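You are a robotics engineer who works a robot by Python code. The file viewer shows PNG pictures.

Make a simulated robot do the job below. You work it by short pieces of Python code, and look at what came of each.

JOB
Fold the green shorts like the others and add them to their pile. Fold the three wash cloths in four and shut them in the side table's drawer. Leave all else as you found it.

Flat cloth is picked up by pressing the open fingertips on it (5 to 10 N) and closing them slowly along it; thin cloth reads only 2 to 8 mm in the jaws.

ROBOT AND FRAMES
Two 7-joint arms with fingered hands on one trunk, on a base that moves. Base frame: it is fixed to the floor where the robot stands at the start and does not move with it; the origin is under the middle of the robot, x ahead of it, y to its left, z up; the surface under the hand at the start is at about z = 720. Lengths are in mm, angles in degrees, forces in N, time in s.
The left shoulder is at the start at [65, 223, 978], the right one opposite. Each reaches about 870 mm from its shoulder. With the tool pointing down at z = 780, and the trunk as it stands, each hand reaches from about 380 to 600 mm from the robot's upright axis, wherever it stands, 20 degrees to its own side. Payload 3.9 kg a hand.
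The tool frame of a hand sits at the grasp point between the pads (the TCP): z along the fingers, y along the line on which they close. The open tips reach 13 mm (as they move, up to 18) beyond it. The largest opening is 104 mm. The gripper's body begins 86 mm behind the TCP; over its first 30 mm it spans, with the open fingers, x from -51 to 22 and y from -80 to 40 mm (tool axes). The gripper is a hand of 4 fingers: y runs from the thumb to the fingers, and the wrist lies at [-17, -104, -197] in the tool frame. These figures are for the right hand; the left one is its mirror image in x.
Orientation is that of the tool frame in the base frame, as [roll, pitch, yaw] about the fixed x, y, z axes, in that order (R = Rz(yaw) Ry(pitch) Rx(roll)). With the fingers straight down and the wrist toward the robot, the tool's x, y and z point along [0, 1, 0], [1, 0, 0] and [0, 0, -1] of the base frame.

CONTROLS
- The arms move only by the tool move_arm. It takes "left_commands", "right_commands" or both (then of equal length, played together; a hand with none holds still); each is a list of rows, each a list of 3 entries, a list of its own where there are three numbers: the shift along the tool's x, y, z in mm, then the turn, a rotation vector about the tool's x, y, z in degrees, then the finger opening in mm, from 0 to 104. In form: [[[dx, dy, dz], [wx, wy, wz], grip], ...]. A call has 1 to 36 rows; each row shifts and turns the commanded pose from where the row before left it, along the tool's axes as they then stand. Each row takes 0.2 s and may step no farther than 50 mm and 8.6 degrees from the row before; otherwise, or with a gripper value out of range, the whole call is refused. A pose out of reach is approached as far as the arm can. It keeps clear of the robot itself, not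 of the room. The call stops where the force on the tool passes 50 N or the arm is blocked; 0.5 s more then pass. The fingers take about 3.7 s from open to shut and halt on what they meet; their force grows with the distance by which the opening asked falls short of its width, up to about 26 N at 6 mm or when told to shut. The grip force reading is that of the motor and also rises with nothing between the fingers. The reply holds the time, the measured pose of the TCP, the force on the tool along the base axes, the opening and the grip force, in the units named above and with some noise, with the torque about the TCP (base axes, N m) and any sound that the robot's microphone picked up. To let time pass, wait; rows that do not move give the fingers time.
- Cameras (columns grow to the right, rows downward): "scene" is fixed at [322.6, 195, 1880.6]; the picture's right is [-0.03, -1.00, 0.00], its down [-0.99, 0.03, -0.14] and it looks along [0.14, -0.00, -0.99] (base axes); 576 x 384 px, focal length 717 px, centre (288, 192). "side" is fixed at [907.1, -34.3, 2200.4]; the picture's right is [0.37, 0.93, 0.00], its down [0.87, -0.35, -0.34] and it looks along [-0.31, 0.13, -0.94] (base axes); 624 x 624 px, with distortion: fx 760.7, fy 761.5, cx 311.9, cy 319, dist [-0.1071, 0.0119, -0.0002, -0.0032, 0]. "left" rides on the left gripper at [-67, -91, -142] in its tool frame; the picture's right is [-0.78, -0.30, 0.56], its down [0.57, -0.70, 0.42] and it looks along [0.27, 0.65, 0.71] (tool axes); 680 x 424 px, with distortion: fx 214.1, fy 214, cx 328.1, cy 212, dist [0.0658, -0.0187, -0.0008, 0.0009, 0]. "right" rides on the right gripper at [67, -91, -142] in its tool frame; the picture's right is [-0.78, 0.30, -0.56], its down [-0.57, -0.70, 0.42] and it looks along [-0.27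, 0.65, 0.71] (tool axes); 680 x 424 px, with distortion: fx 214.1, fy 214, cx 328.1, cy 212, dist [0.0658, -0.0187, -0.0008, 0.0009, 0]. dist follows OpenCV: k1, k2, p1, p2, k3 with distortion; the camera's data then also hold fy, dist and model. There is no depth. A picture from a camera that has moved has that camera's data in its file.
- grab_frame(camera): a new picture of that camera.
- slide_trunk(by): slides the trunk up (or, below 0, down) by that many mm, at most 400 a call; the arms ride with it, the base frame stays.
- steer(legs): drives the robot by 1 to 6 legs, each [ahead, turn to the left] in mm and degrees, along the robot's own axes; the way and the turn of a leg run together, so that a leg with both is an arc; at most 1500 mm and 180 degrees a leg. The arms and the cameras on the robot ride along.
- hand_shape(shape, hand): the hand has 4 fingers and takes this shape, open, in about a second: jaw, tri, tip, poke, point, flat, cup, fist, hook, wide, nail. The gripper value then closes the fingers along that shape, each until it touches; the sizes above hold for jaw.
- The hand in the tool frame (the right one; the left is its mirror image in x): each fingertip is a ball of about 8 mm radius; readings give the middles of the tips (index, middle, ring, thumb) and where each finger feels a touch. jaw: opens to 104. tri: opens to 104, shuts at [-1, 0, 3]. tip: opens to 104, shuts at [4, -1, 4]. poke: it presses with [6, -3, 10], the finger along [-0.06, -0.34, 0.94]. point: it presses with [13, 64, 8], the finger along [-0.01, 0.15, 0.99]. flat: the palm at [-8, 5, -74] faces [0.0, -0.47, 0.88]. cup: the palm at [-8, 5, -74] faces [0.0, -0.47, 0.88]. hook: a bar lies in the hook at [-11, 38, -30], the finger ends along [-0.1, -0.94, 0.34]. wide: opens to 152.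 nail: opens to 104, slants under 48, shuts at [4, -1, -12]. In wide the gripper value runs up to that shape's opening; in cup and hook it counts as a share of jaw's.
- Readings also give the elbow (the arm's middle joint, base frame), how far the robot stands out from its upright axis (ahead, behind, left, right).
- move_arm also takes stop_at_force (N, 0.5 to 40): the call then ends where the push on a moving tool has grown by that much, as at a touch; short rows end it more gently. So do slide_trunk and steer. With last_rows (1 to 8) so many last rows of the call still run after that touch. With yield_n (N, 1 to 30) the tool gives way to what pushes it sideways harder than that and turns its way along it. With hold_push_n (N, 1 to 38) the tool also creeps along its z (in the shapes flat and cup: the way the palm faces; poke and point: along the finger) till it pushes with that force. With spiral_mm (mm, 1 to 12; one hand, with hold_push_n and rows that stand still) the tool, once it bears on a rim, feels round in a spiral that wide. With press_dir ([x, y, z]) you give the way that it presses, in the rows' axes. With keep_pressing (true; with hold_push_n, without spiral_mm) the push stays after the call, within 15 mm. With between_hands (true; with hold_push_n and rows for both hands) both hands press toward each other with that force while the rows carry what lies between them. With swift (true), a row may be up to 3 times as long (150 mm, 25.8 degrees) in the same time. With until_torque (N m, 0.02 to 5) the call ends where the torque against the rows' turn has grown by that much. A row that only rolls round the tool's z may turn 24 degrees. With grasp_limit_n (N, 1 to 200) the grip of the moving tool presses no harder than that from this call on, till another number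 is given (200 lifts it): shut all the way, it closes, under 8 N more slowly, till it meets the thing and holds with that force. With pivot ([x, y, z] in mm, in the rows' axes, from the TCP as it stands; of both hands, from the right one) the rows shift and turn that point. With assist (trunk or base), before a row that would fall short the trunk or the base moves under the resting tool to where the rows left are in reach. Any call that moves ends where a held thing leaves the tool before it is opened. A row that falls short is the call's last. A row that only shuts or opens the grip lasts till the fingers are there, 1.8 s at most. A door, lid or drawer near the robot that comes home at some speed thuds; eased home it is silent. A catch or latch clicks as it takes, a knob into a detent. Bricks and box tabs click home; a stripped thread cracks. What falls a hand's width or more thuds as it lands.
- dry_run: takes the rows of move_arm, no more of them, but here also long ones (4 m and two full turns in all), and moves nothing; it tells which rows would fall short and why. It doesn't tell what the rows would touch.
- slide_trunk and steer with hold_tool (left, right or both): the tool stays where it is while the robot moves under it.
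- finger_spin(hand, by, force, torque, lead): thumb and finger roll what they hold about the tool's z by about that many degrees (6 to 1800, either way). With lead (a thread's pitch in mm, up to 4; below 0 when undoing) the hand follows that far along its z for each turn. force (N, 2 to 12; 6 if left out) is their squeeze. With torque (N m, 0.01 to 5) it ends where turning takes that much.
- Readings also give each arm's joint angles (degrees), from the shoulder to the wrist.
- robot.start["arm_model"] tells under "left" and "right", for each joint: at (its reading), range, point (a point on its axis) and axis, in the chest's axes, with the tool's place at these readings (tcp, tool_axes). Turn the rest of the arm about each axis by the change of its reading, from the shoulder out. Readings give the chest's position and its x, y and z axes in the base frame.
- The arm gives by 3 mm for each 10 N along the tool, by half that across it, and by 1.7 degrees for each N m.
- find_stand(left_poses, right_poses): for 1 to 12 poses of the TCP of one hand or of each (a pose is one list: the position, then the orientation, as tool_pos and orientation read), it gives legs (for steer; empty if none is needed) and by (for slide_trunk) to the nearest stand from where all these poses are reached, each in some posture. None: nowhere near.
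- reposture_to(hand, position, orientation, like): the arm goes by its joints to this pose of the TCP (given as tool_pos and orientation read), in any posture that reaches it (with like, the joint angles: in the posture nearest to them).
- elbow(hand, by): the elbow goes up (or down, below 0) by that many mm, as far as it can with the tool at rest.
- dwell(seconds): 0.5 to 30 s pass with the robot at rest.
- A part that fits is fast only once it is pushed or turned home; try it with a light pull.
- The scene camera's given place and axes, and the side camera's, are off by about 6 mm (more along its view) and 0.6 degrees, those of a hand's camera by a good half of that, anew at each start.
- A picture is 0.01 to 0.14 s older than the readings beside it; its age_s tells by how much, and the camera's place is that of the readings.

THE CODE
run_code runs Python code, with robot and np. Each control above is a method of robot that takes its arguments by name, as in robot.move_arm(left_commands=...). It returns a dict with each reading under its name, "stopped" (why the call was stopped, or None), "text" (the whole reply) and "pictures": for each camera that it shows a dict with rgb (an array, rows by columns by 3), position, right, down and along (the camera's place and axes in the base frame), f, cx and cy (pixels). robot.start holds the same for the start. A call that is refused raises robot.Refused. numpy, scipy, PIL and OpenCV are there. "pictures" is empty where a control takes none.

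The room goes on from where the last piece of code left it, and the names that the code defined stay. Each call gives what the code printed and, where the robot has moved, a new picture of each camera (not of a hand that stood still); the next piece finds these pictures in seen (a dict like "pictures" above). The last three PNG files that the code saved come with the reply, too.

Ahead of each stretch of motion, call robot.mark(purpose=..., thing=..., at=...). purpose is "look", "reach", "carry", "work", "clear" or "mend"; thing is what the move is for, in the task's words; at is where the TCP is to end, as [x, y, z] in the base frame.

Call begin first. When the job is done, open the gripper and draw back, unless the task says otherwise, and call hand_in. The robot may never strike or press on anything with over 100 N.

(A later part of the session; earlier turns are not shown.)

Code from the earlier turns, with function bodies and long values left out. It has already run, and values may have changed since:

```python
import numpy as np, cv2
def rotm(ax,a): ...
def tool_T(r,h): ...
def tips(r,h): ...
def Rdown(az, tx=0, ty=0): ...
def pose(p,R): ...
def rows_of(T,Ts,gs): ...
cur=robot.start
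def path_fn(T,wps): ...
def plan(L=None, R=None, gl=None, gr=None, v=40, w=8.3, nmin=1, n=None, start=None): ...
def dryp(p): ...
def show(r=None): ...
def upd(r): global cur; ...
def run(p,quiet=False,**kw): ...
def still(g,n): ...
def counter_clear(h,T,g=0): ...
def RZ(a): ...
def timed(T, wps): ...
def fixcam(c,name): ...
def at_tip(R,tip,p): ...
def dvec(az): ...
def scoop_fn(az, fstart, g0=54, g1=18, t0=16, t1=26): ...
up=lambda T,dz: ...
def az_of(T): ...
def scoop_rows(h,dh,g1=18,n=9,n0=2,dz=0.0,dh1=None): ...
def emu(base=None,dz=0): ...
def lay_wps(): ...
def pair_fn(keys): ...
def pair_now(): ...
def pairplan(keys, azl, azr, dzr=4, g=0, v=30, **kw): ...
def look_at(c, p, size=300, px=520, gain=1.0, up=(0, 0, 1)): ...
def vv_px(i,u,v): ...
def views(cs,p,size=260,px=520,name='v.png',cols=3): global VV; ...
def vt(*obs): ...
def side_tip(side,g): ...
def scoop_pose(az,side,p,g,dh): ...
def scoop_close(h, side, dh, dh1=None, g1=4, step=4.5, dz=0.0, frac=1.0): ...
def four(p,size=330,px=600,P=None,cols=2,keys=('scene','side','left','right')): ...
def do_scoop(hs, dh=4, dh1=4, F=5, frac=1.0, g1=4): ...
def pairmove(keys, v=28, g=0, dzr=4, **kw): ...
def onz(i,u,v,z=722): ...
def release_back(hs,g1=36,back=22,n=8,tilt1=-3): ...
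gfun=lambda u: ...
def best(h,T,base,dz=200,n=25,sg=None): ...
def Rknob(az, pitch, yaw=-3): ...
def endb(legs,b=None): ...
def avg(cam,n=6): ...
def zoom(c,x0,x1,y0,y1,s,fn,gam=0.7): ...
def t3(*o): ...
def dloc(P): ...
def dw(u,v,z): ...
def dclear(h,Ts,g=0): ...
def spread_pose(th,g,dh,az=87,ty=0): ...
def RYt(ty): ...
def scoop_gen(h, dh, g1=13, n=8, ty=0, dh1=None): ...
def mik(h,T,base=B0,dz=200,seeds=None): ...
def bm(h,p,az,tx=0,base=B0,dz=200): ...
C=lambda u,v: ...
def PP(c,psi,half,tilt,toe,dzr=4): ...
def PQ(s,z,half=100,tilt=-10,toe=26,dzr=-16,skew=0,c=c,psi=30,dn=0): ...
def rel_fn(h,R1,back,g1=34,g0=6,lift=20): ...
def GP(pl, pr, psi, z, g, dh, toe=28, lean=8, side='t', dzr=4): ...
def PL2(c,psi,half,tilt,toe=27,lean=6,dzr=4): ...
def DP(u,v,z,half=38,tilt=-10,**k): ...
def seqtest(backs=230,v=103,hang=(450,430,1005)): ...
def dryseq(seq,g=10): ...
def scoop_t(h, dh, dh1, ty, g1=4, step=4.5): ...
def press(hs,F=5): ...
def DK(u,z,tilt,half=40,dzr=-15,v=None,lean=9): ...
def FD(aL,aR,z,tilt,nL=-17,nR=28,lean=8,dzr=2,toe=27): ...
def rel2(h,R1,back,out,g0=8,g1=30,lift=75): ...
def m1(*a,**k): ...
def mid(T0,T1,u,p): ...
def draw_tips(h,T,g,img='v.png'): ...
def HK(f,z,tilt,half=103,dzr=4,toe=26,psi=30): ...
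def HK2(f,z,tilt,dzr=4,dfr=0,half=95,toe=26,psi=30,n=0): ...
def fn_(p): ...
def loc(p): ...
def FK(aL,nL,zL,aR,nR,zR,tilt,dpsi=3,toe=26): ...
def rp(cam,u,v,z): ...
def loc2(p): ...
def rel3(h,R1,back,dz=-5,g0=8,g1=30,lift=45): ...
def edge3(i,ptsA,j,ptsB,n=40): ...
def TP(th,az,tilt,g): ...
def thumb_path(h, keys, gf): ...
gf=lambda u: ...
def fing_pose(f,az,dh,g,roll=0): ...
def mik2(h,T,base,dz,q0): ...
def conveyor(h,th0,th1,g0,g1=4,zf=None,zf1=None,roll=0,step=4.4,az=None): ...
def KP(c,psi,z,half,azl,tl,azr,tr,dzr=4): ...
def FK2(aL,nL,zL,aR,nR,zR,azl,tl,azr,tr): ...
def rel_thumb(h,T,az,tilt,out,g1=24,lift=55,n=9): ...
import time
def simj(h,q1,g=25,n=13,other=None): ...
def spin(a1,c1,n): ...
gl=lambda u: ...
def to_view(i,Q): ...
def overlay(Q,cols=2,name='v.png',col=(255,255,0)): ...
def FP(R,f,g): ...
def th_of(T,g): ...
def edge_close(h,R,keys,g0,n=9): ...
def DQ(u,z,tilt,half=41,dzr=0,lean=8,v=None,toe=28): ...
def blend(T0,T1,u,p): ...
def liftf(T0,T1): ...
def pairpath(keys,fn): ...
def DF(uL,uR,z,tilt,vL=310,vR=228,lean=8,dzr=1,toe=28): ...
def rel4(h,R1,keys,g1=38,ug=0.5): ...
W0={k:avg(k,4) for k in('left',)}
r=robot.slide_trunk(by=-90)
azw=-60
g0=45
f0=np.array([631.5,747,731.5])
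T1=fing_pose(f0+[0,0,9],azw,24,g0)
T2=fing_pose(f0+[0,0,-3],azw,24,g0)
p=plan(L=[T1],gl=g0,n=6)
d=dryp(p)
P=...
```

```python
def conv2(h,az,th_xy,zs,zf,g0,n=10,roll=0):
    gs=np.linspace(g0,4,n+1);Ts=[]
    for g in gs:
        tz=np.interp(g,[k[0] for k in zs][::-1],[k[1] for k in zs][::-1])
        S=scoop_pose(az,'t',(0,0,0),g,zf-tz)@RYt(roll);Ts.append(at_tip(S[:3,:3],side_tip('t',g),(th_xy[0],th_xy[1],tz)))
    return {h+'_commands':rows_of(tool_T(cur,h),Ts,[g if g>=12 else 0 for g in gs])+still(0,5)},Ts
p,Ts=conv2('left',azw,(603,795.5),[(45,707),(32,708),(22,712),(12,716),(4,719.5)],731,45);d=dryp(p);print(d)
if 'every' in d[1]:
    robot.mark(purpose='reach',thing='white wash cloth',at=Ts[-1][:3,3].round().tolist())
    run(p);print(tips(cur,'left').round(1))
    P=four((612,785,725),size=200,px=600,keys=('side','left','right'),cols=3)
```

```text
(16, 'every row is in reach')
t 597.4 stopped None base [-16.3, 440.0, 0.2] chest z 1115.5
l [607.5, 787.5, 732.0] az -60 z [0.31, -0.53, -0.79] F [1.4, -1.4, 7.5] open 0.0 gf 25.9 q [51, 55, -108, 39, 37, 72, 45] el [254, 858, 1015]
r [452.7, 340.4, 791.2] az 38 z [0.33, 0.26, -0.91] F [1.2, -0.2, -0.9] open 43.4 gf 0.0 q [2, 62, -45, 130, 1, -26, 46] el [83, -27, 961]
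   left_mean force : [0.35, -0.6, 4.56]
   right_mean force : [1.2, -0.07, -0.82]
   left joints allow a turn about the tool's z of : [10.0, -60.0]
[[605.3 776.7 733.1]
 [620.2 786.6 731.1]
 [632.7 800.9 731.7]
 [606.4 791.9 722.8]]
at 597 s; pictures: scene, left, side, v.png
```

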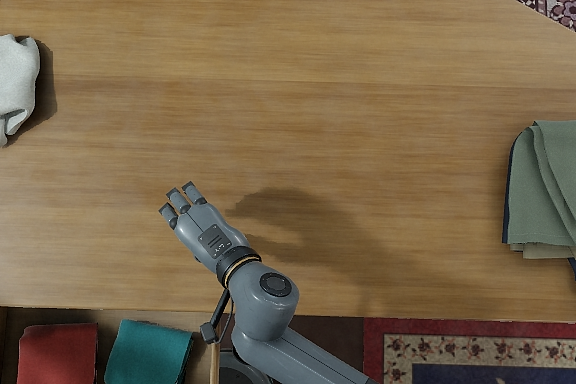

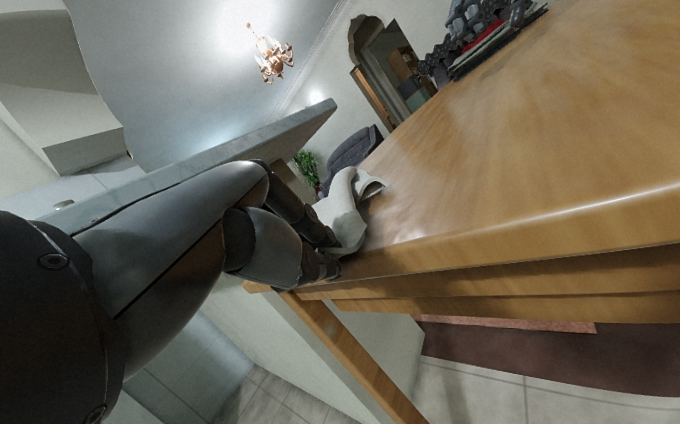

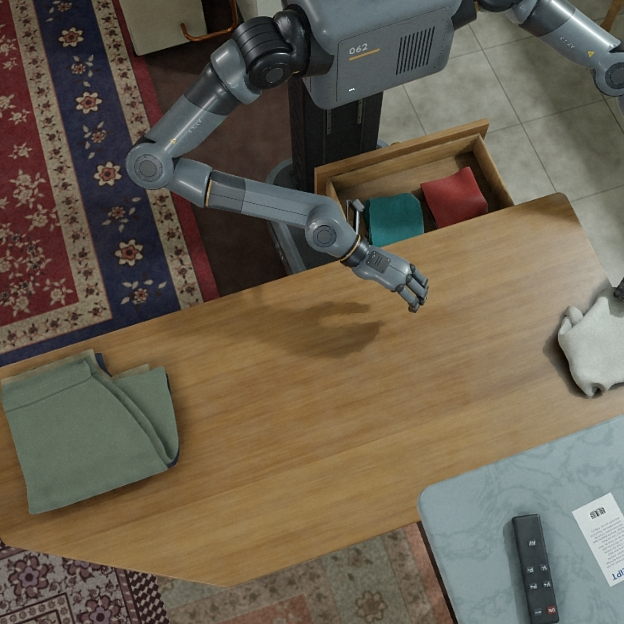

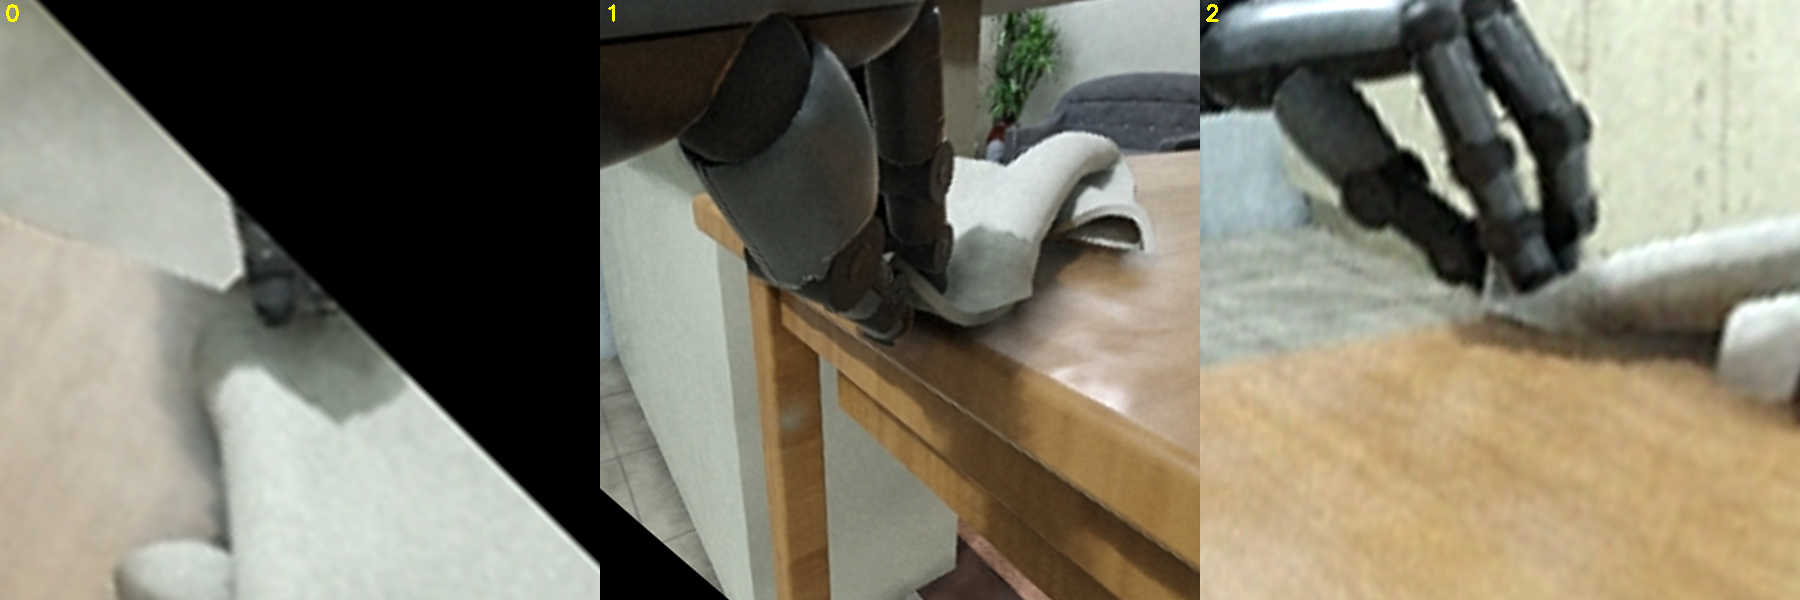

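```python
T=tool_T(cur,'left');Wd=pose(T[:3,3]+[-4,-22,48],Rdown(-55,-30))
f=timed(T,[(0.3,pose(T[:3,3]+[0,0,7],T[:3,:3])),(1,Wd)]);p=plan(L=f,gl=0,n=6);d=dryp(p);print(d)
if 'every' in d[1]:
    robot.mark(purpose='carry',thing='white wash cloth',at=Wd[:3,3].round().tolist())
    run(p);print(tips(cur,'left').round(1),cur['left_fingertips'])
    P={k:avg(k,3) for k in('side','left','right')}
    four(tool_T(cur,'left')[:3,3],size=140,px=600,P=P,keys=('side','left','right'),cols=3)
```

```text
(6, 'every row is in reach')
t 599.0 stopped None base [-16.3, 440.0, 0.2] chest z 1115.3
l [602.8, 765.9, 775.5] az -55 z [0.28, -0.41, -0.87] F [0.5, 0.5, -0.7] open 0.0 gf 25.6 q [60, 74, -106, 72, 30, 48, 46] el [225, 905, 1096]
r [453.6, 341.1, 791.0] az 38 z [0.33, 0.26, -0.91] F [1.0, 0.1, -0.9] open 43.4 gf 0.0 q [2, 62, -45, 130, 1, -26, 46] el [84, -27, 961]
   left joints allow a turn about the tool's z of : [60.0, -40.0]
[[601.8 755.5 774.6]
 [615.4 766.2 773.5]
 [626.  783.4 775.1]
 [601.8 771.6 768.1]] [[-6.8, 6.5, 4.7], [10.5, 5.1, 5.1], [29.0, -1.0, -0.2], [2.5, -8.2, 3.8]]
at 599 s; pictures: scene, left, side, v.png
```

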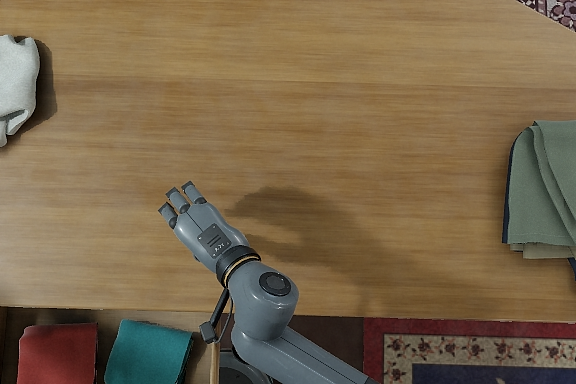

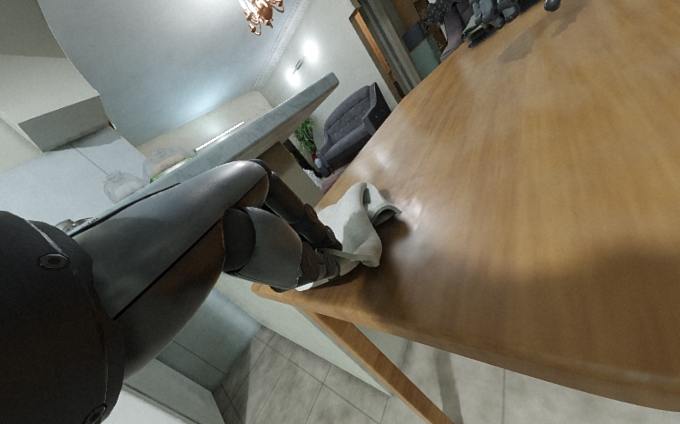

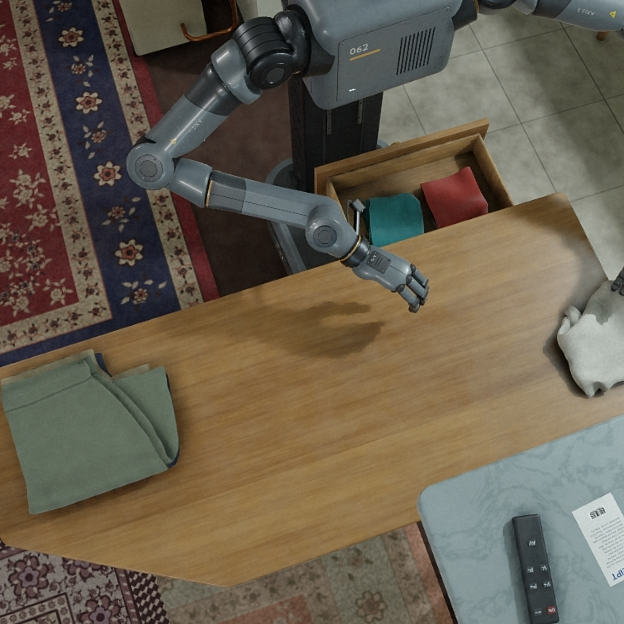

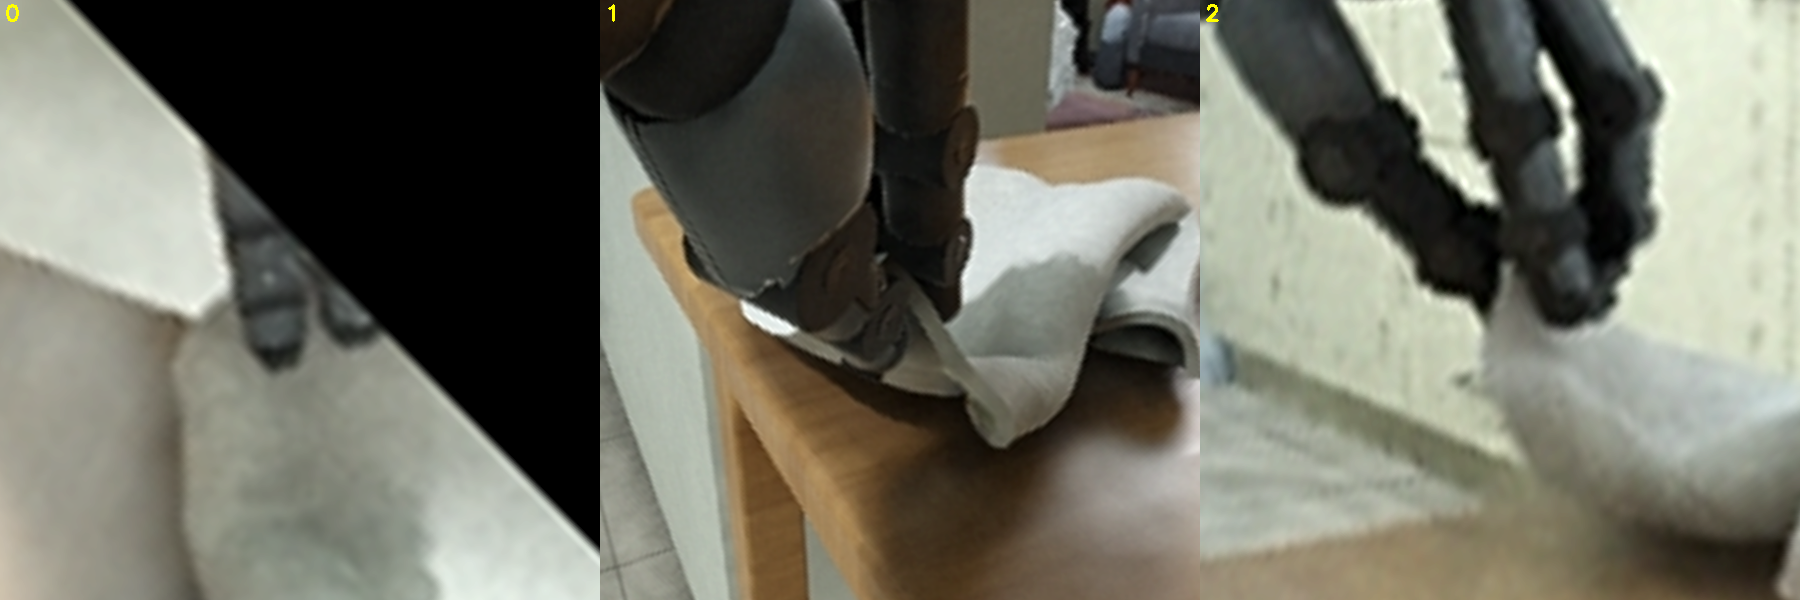

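```python
bc=tuple(cur['robot x, y, heading'])
def Rshake(phi,el=0,roll=0):
    z=np.array([np.cos(np.radians(phi))*np.cos(np.radians(el)),np.sin(np.radians(phi))*np.cos(np.radians(el)),np.sin(np.radians(el))]);y=np.array([np.sin(np.radians(phi)),-np.cos(np.radians(phi)),0]);x=np.cross(y,z)
    return np.stack([x,y,z],1)@rotm([0,0,1],np.radians(roll))
for dz in(226,270):
    print(dz,[(az,t,m1('left',pose((520,590,1060),Rdown(az,t)),bc,dz)) for az in(-55,-25,0) for t in(-10,-30,-50)])
    print('   R',[(ph,m1('right',pose((480,520,825),Rshake(ph,-10)),bc,dz)) for ph in(0,30,60,90,120)])
```

```text
226 [(-55, -10, 20), (-55, -30, 15), (-55, -50, 20), (-25, -10, 13), (-25, -30, 10), (-25, -50, 15), (0, -10, 12), (0, -30, 9), (0, -50, 10)]
   R [(0, 3), (30, -99), (60, 7), (90, 43), (120, 46)]
270 [(-55, -10, 21), (-55, -30, 17), (-55, -50, 23), (-25, -10, 15), (-25, -30, 14), (-25, -50, 20), (0, -10, 17), (0, -30, 11), (0, -50, 15)]
   R [(0, -99), (30, -99), (60, 12), (90, 47), (120, 42)]
at 599 s; pictures: none, as the robot has not moved
```

```python
for bb,px_ in(((-92,440,0),540),((-92,440,0),590),((-16,440,0),620)):
  for dz in(250,):
    print(bb,px_,dz,[(az,t,m1('left',pose((px_,590,1060),Rdown(az,t)),bb,dz)) for az in(-55,-25,0) for t in(-15,-40)])
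    print('   R',[(ph,m1('right',pose((px_-40,520,825),Rshake(ph,-10)),bb,dz)) for ph in(0,30,60,90,120)])
```

```text
(-92, 440, 0) 540 250 [(-55, -15, 40), (-55, -40, 37), (-25, -15, 31), (-25, -40, 33), (0, -15, 29), (0, -40, 26)]
   R [(0, -99), (30, -99), (60, 5), (90, 42), (120, -99)]
(-92, 440, 0) 590 250 [(-55, -15, 53), (-55, -40, 50), (-25, -15, 41), (-25, -40, 43), (0, -15, 38), (0, -40, 36)]
   R [(0, -99), (30, -99), (60, 6), (90, 37), (120, -99)]
(-16, 440, 0) 620 250 [(-55, -15, 41), (-55, -40, 38), (-25, -15, 31), (-25, -40, 33), (0, -15, 30), (0, -40, 27)]
   R [(0, -99), (30, -99), (60, 5), (90, 42), (120, -99)]
at 599 s; pictures: none, as the robot has not moved
```

```python
T=tool_T(cur,'left');Wd=pose((612,552,948),Rdown(-15,-25));print(mik('left',Wd,bc,136))
f=timed(T,[(0.45,pose((606,680,875),Rdown(-40,-27))),(1,Wd)]);p=plan(L=f,gl=0,n=14);d=dryp(p);print(d)
if 'every' in d[1]:
    robot.mark(purpose='carry',thing='white wash cloth',at=[612,552,1066])
    r=run(p,quiet=True)
    if not r['stopped']:
        r=robot.slide_trunk(by=118);upd(r)
    show();print(cur['left_fingertips'])
    P=four((612,552,890),size=460,px=600)
```

```text
(27, [21, 4, -13, 117, 2, -74, 8])
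(14, 'every row is in reach')
t 604.2 stopped None base [-16.3, 440.0, 0.2] chest z 1233.6
l [611.8, 552.5, 1064.9] az -15 z [0.41, -0.11, -0.9] F [0.3, 0.3, -0.7] open 0.0 gf 25.8 q [40, 61, -49, 121, 18, -54, 63] el [224, 886, 1142]
r [453.7, 340.9, 908.4] az 38 z [0.33, 0.26, -0.91] F [0.8, 0.1, -0.8] open 43.4 gf 0.0 q [3, 62, -45, 130, 1, -26, 46] el [84, -27, 1079]
[[-7.6, 4.9, 4.6], [10.5, 5.1, 5.1], [29.0, -1.0, -0.2], [2.5, -8.2, 3.8]]
at 605 s; pictures: scene, right, left, side, v.png
```

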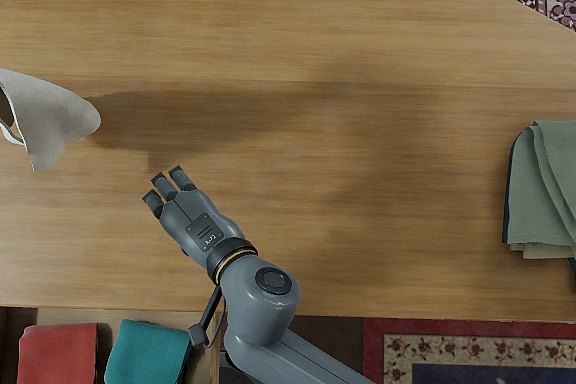

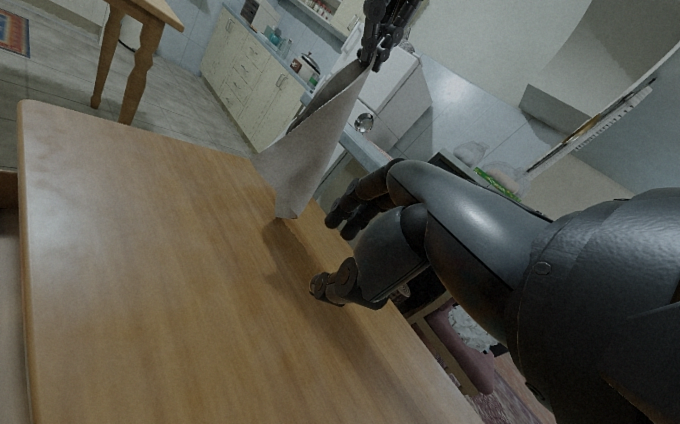

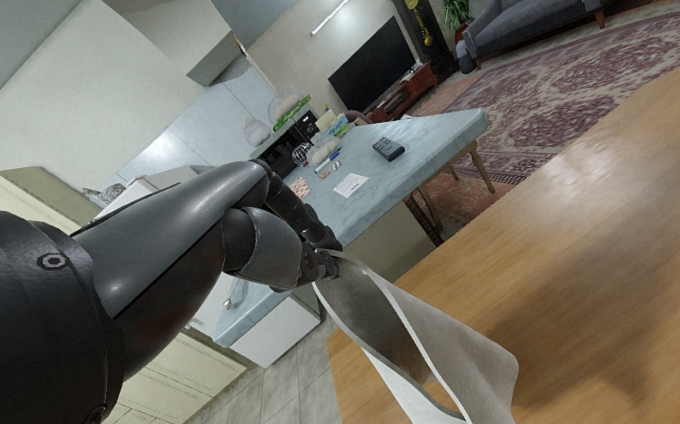

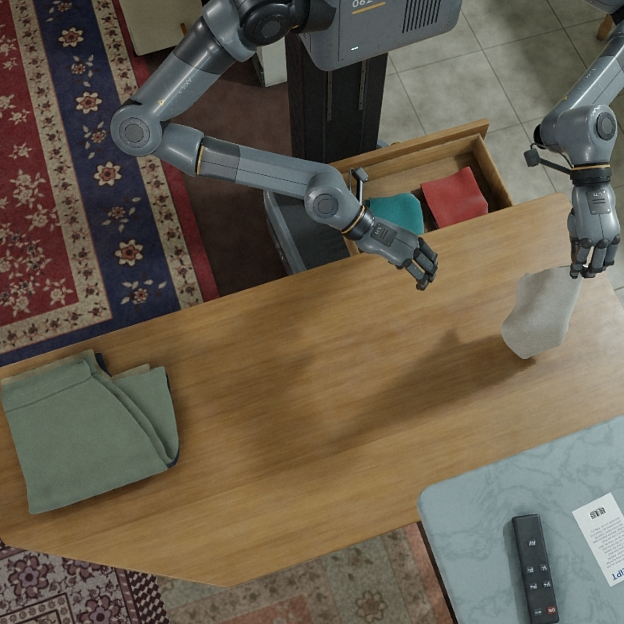

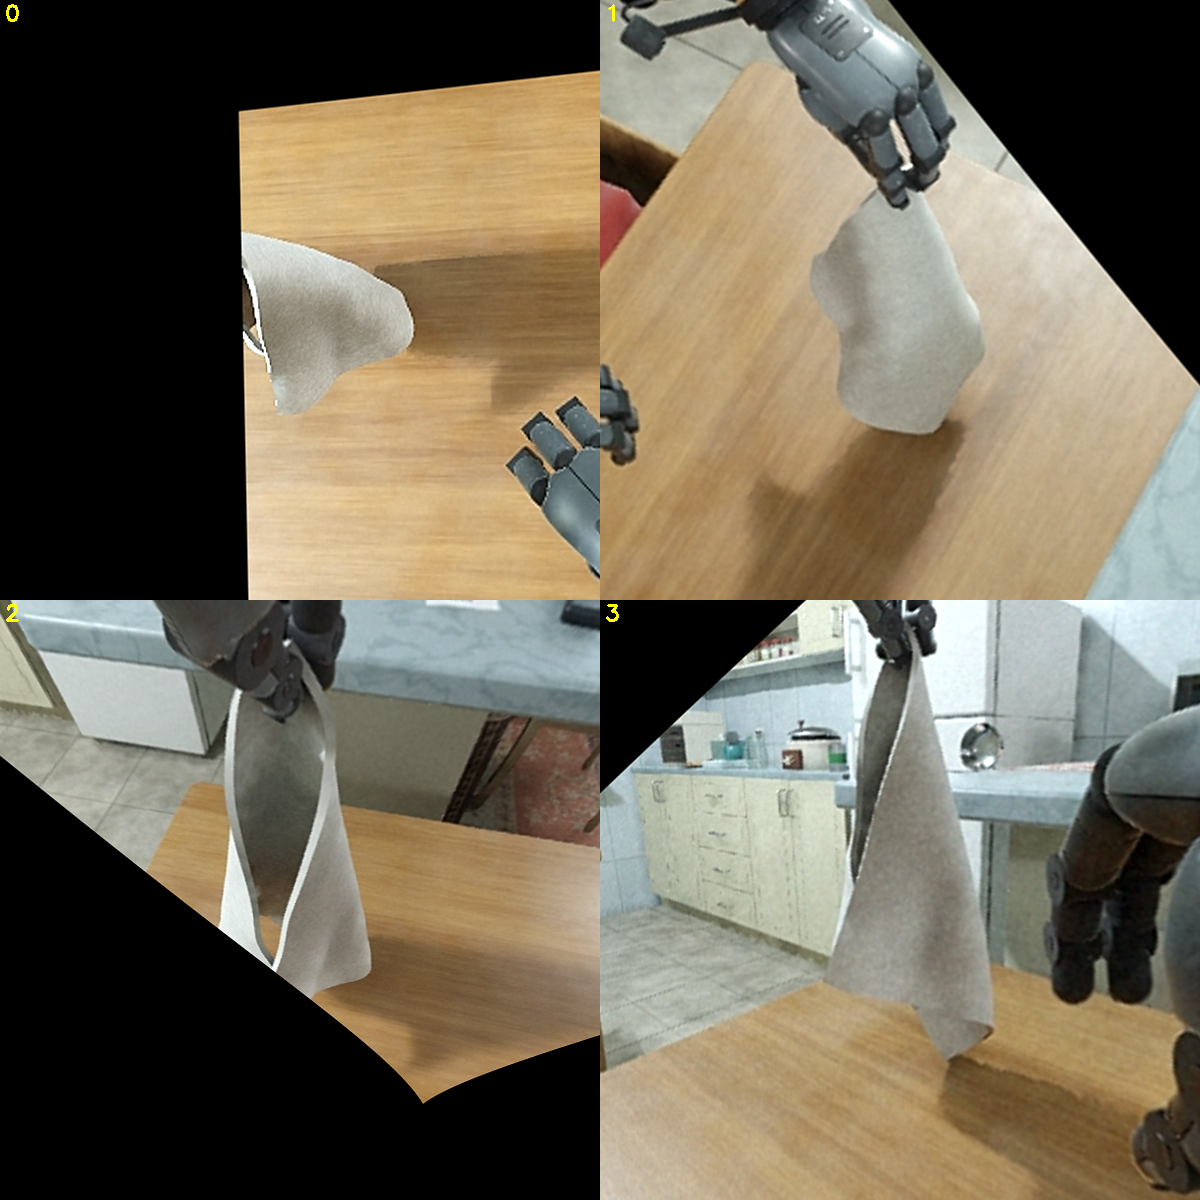

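```python
print('C2',vt((0,278,412),(1,812,258)),vt((0,278,412),(3,825,982)),vt((1,812,258),(3,825,982)))
print('low',vt((1,935,432),(3,948,1060)))
P={k:avg(k,4) for k in('scene','side','left','right')}
four((540,545,850),size=240,px=600,P=P)
```

```text
C2 (array([528.9, 571.3, 868.1]), array([6.3, 6.3])) (array([542.7, 580.4, 839.5]), array([10.7, 10.7])) (array([529.9, 562.8, 852.4]), array([9.2, 9.2]))
low (array([656.6, 528.7, 735.9]), array([4.1, 4.1]))
at 606 s; pictures: v.png
```

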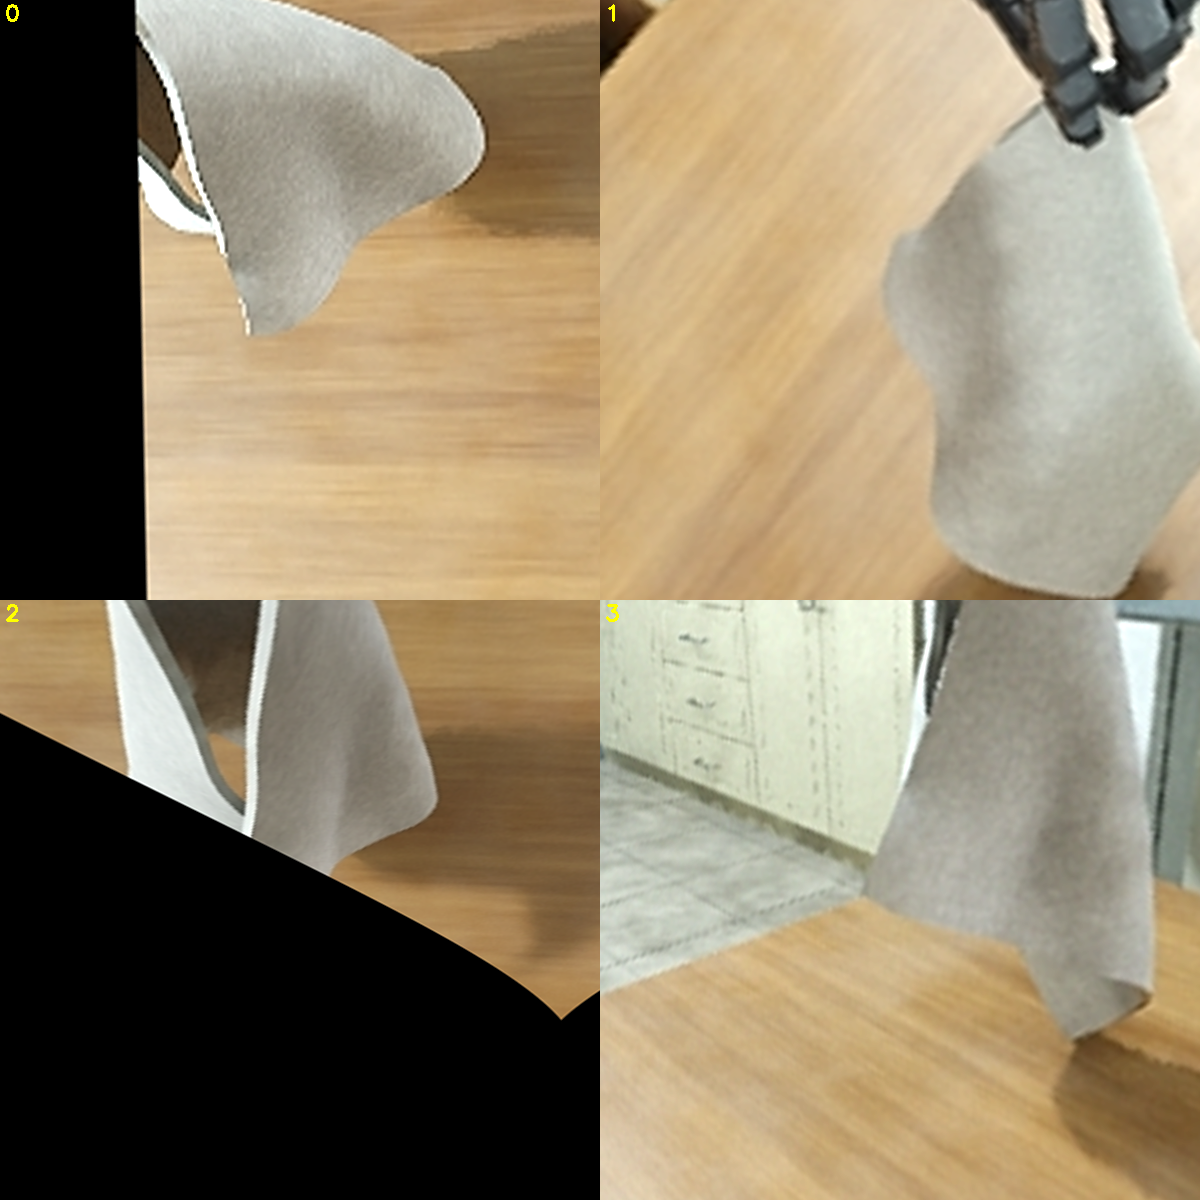

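```python
print('C2',vt((0,249,335),(1,913,233)),vt((0,249,335),(3,862,895)),vt((1,913,233),(3,862,895)))
dz=cur['chest position'][2]-979.4
qL=np.array(cur['left_joint angles']);qR=np.array(cur['right_joint angles'])
for px_,py_ in((612,552),(612,620),(640,600)):
    print('L',px_,py_,[(az,t,mik2('left',pose((px_,py_,1065),Rdown(az,t)),bc,dz,qL)[::2]) for az in(15,35,55,70) for t in(-10,)])
for ph in(0,20,40,55,70,85):
    pos=np.array([612,590,850])-62*dvec(ph)
    print(ph,pos.round(),[(el,ro,mik2('right',pose(pos,Rshake(ph,el,ro)),bc,dz,qR)[::2]) for el in(-10,-25) for ro in(0,-25)],mik2('right',pose(pos,Rshake(ph,-10,0)),bc,dz,qR)[1])
print(Rshake(60,-10,-25).round(2))
```

```text
C2 (array([528. , 570.4, 849.1]), array([3.3, 3.3])) (array([530. , 563.1, 850.3]), array([4.5, 4.5])) (array([532.7, 567.3, 850.9]), array([6.2, 6.2]))
L 612 552 [(15, -10, (29, 0.0)), (35, -10, (33, 0.0)), (55, -10, (30, 0.0)), (70, -10, (26, 0.0))]
L 612 620 [(15, -10, (27, 0.0)), (35, -10, (29, 0.0)), (55, -10, (30, 0.0)), (70, -10, (26, 0.0))]
L 640 600 [(15, -10, (33, 0.0)), (35, -10, (36, 0.0)), (55, -10, (31, 0.0)), (70, -10, (27, 0.0))]
0 [550. 590. 850.] [(-10, 0, (-4804448202750964, 2.74)), (-10, -25, (-104, 3.64)), (-25, 0, (-31899125455027, 2.42)), (-25, -25, (-9416849516721, 0.17))] [-303, -45, -201, 19, 102, -89, -135]
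20 [554. 569. 850.] [(-10, 0, (18, 0.0)), (-10, -25, (17, 0.0)), (-25, 0, (-1, 0.0)), (-25, -25, (7, 0.0))] [46, -5, -79, 62, 144, 93, 9]
40 [565. 550. 850.] [(-10, 0, (35, 0.0)), (-10, -25, (36, 0.0)), (-25, 0, (-58, 0.0)), (-25, -25, (38, 0.0))] [31, 12, -67, 83, 129, 66, -3]
55 [576. 539. 850.] [(-10, 0, (-7, 0.0)), (-10, -25, (45, 0.0)), (-25, 0, (24, 0.0)), (-25, -25, (0, 0.0))] [-7, -30, -16, 79, 13, 0, 40]
70 [591. 532. 850.] [(-10, 0, (19, 0.0)), (-10, -25, (49, 0.0)), (-25, 0, (35, 0.0)), (-25, -25, (26, 0.0))] [6, -4, -30, 75, 6, 0, 78]
85 [607. 528. 850.] [(-10, 0, (54, 0.0)), (-10, -25, (45, 0.0)), (-25, 0, (45, 0.0)), (-25, -25, (54, 0.0))] [52, 31, -88, 76, 101, 27, 51]
[[-0.3  0.8  0.5]
 [ 0.3 -0.4  0.8]
 [ 0.9  0.4 -0.2]]
at 606 s; pictures: none, as the robot has not moved
```

```python
TL=pose((612,585,1068),Rdown(50,-22));TR=pose((515,448,866),Rshake(57,-12,-15))
p=plan(L=[TL],R=[TR],gl=0,gr=44,n=16);d=dryp(p);print(d,max(np.linalg.norm(r[1]) for r in p['right_commands']))
grasp=pose((578,541,858),Rshake(57,-12,-15))
print(dryseq([(TL,TR),(TL,grasp)]))
```

```text
(16, 'every row is in reach') 5.576528994711782
right hand would fall short: row 2 (row 2: the arm would meet the robot's body; short by 84.0 mm and 0.0 degrees; the last pose is in reach with the trunk moved by -50.0 mm; with assist the robot looks for a place from which the rows are in reach)
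at 606 s; pictures: scene, side
```

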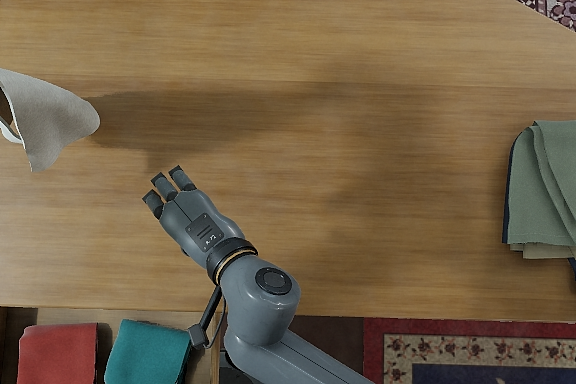

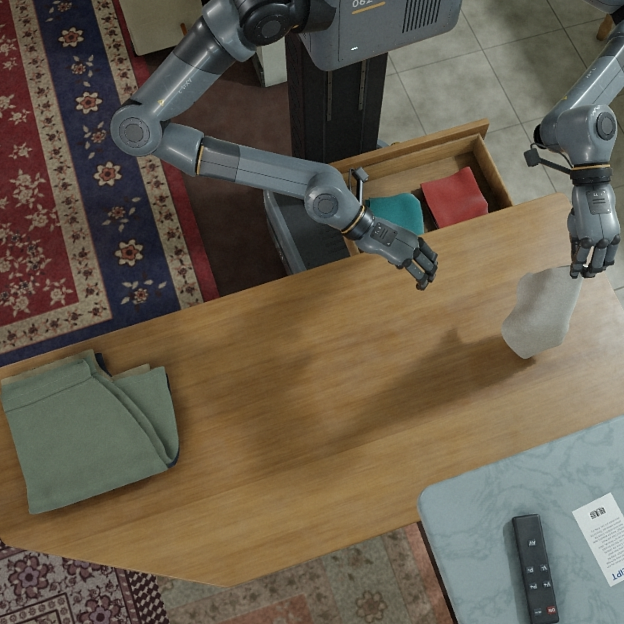

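```python
def trial(px_,py_,azl,ph,ro=-15,el=-12):
    TL=pose((px_,py_,1068),Rdown(azl,-22));c2=np.array([px_,py_,852])+83*dvec(170+azl+15)
    TR=pose(c2-75*dvec(ph)+[0,0,16],Rshake(ph,el,ro));Gp=pose(c2+26*dvec(ph)+[0,0,8],Rshake(ph,el,ro))
    f=path_fn(tool_T(cur,'left'),[TL]);g=path_fn(tool_T(cur,'right'),[TR])
    seq=[(f(u),g(u)) for u in np.linspace(0.125,1,8)]+[(TL,mid(TR,Gp)),(TL,Gp)]
    return dryseq(seq)[:170],TL,TR,Gp
for a in[(612,480,50,57),(612,480,60,70),(612,540,65,75),(612,500,70,80),(640,480,45,55),(612,430,45,55)]:
    print(a,trial(*a)[0])
```

```text
Traceback (most recent call last):
  File "code316", line 8, in <module>
    print(a,trial(*a)[0])
            ~~~~~^^^^
  File "code316", line 5, in trial
    seq=[(f(u),g(u)) for u in np.linspace(0.125,1,8)]+[(TL,mid(TR,Gp)),(TL,Gp)]
                                                           ~~~^^^^^^^
TypeError: mid() missing 2 required positional arguments: 'u' and 'p'
at 606 s; pictures: none, as the robot has not moved
```

```python
def trial(px_,py_,azl,ph,ro=-15,el=-12):
    TL=pose((px_,py_,1068),Rdown(azl,-22));c2=np.array([px_,py_,852])+83*dvec(170+azl+15)
    TR=pose(c2-75*dvec(ph)+[0,0,16],Rshake(ph,el,ro));Gp=pose(c2+26*dvec(ph)+[0,0,8],Rshake(ph,el,ro))
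    f=path_fn(tool_T(cur,'left'),[TL]);g=path_fn(tool_T(cur,'right'),[TR])
    seq=[(f(u),g(u)) for u in np.linspace(0.125,1,8)]+[(TL,pose((TR[:3,3]+Gp[:3,3])/2,TR[:3,:3])),(TL,Gp)]
    return dryseq(seq)[:170],TL,TR,Gp
for a in[(612,480,50,57),(612,480,60,70),(612,540,65,75),(612,500,70,80),(640,480,45,55),(612,430,45,55)]:
    print(a,trial(*a)[0])
```

```text
(612, 480, 50, 57) every row is in reach
(612, 480, 60, 70) every row is in reach
(612, 540, 65, 75) every row is in reach
(612, 500, 70, 80) every row is in reach
(640, 480, 45, 55) every row is in reach
(612, 430, 45, 55) every row is in reach
at 606 s; pictures: scene, side
```

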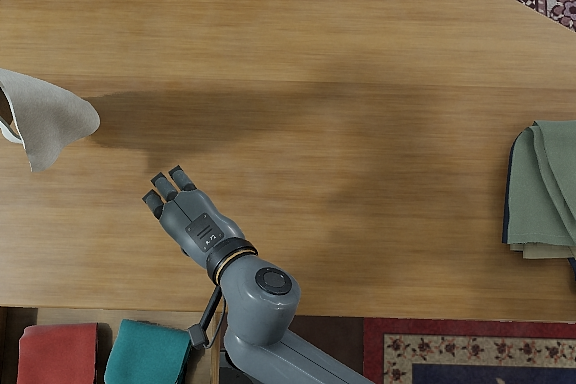

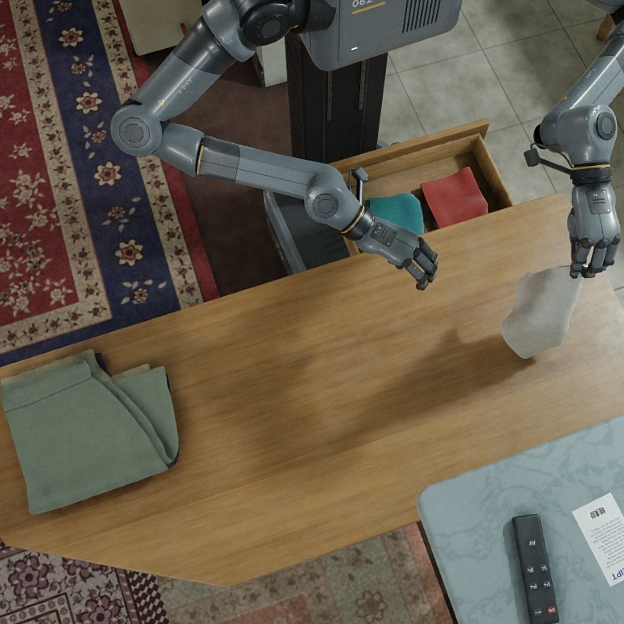

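```python
s,TL,TR,Gp=trial(612,490,55,64);print(s)
p=plan(L=[TL],R=[TR],gl=0,gr=40,n=15);d=dryp(p);print(d)
if 'every' in d[1] and 'every' in s:
    robot.mark(purpose='reach',thing='white wash cloth',at=TR[:3,3].round().tolist())
    run(p);print(cur['left_fingertips'])
    time.sleep(1.5)
    P=four(Gp[:3,3],size=260,px=600)
```

```text
every row is in reach
(15, 'every row is in reach')
t 610.2 stopped None base [-16.3, 440.0, 0.2] chest z 1234.1
l [611.6, 489.9, 1069.0] az 55 z [0.21, 0.31, -0.93] F [0.4, 0.3, 0.1] open 0.0 gf 26.3 q [50, -6, -33, 73, -38, -115, 79] el [281, 582, 1060]
r [537.2, 350.9, 869.3] az -23 z [0.43, 0.88, -0.21] F [1.6, 1.7, -0.2] open 40.5 gf 0.0 q [-7, 24, -30, 98, 24, 9, 64] el [40, 116, 962]
   left joints allow a turn about the tool's z of : [220.0, 0.0]
   right joints allow a turn about the tool's z of : [170.0, -360.0]
[[-7.4, 4.5, 3.8], [10.5, 5.1, 5.1], [29.0, -1.0, -0.2], [2.9, -7.7, 4.1]]
at 612 s; pictures: scene, right, left, side, v.png
```

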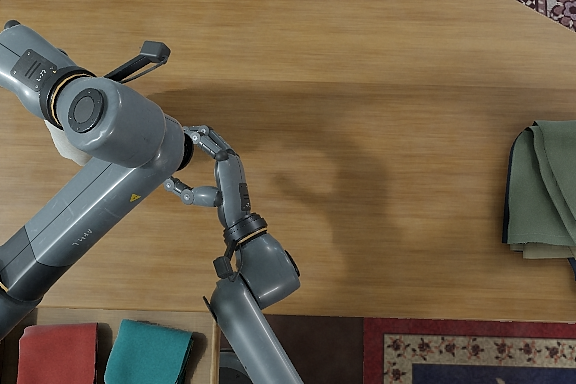

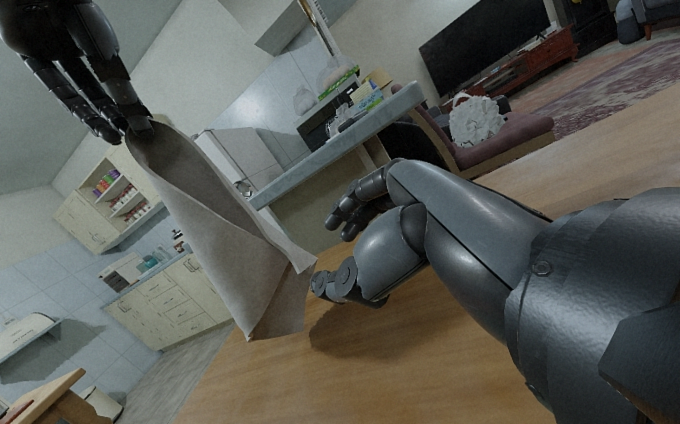

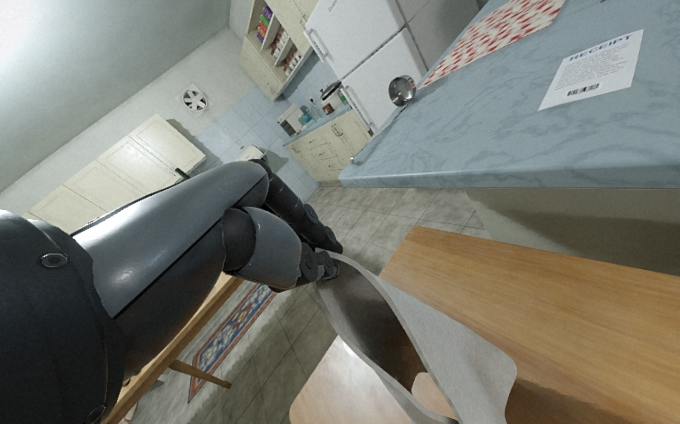

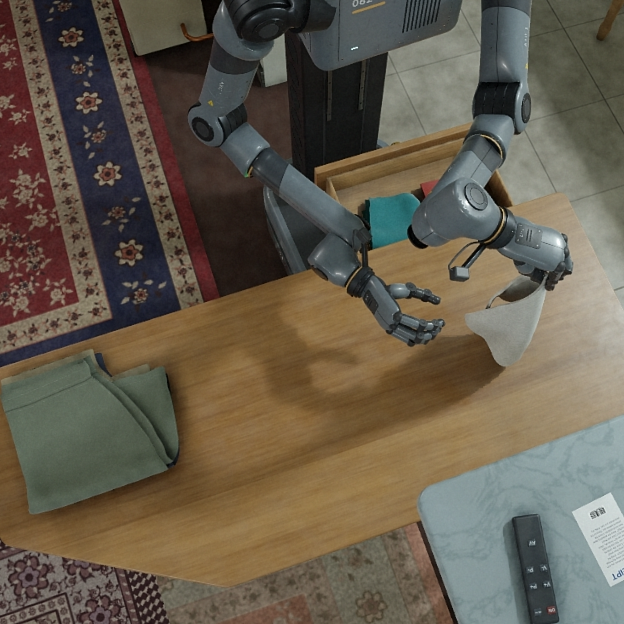

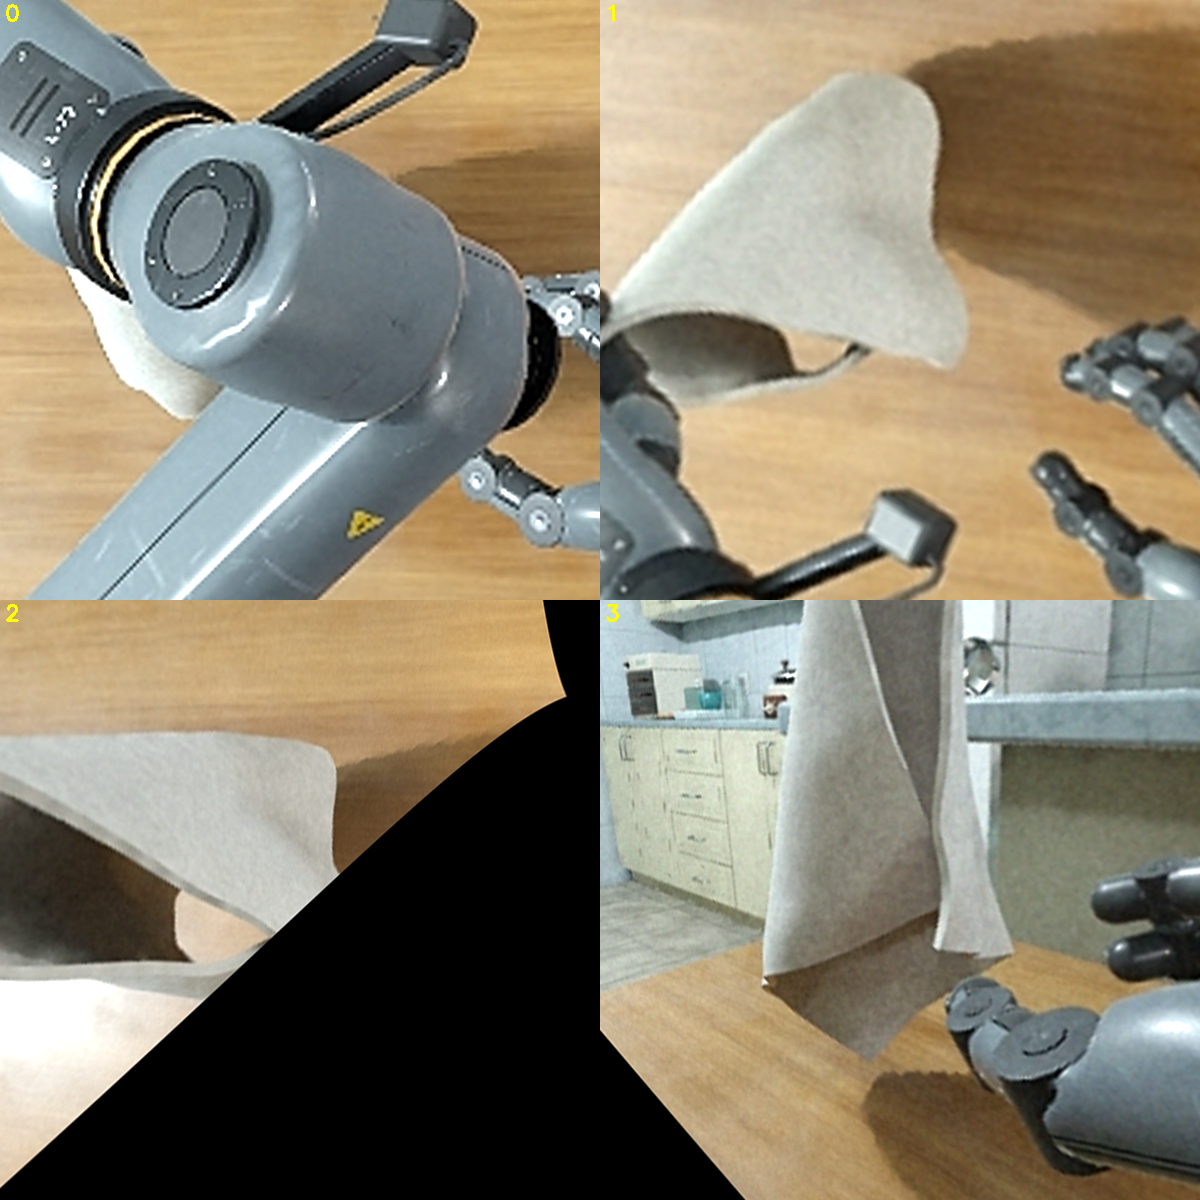

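```python
P={k:avg(k,4) for k in('side','right')}
four((560,415,860),size=200,px=700,P=P,keys=('side','right'));overlay(tips(cur,'right'));print(tips(cur,'right').round())
```

```text
[[563. 347. 884.]
 [565. 340. 866.]
 [567. 332. 846.]
 [512. 365. 862.]]
at 614 s; pictures: v.png
```

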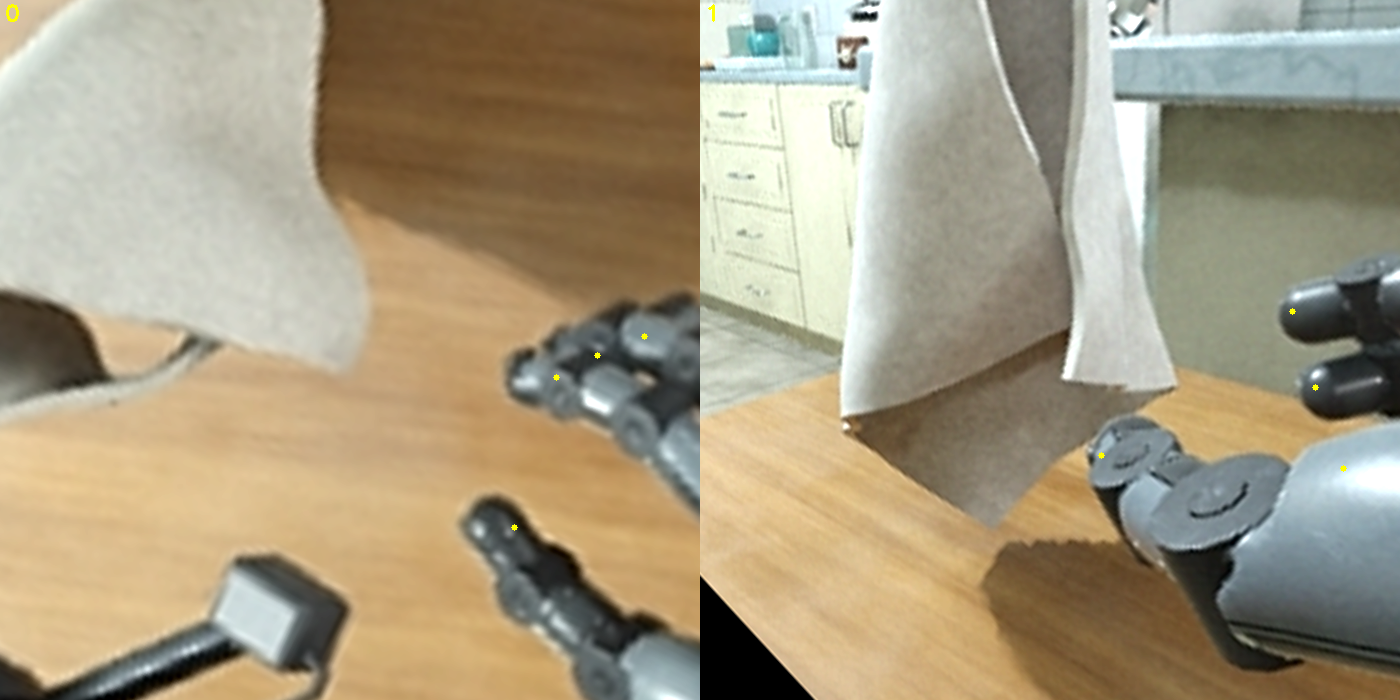

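```python
def tw(a,b): return vt((0,a[0]+24,a[1]+3),(1,b[0]-13,b[1]))
print('tip',tw((346,373),(1066,378)));print('bulge',tw((368,290),(1175,387)))
ed=edge3(0,[(300+24,362+3),(215+24,335+3),(120+24,315+3),(20+24,290+3)],1,[(1066-13,378),(1075-13,300),(1066-13,220),(1072-13,120),(1078-13,5)])
print('contact',tw((205,345),(1060,215)),tw((205,345),(1068,328)))
```

```text
tip (array([552.4, 409.3, 855.7]), array([1.1, 1.1]))
bulge (array([578.8, 397.3, 850.8]), array([8.2, 8.2]))
(324, 365) [1057.  257.] (array([561.9, 413.8, 886.9]), array([0.2, 0.2]))
(239, 338) [1059.  111.] (array([577.5, 425.2, 924.4]), array([0.1, 0.1]))
(144, 318) [1065.    5.] (array([591.2, 438. , 954.7]), array([3.9, 3.9]))
(44, 293) [1065.    5.] (array([603.1, 456.8, 959.7]), array([12.9, 12.9]))
contact (array([571.4, 432.1, 897.8]), array([6.3, 6.3])) (array([567.5, 435.4, 867.1]), array([14.5, 14.5]))
at 614 s; pictures: none, as the robot has not moved
```

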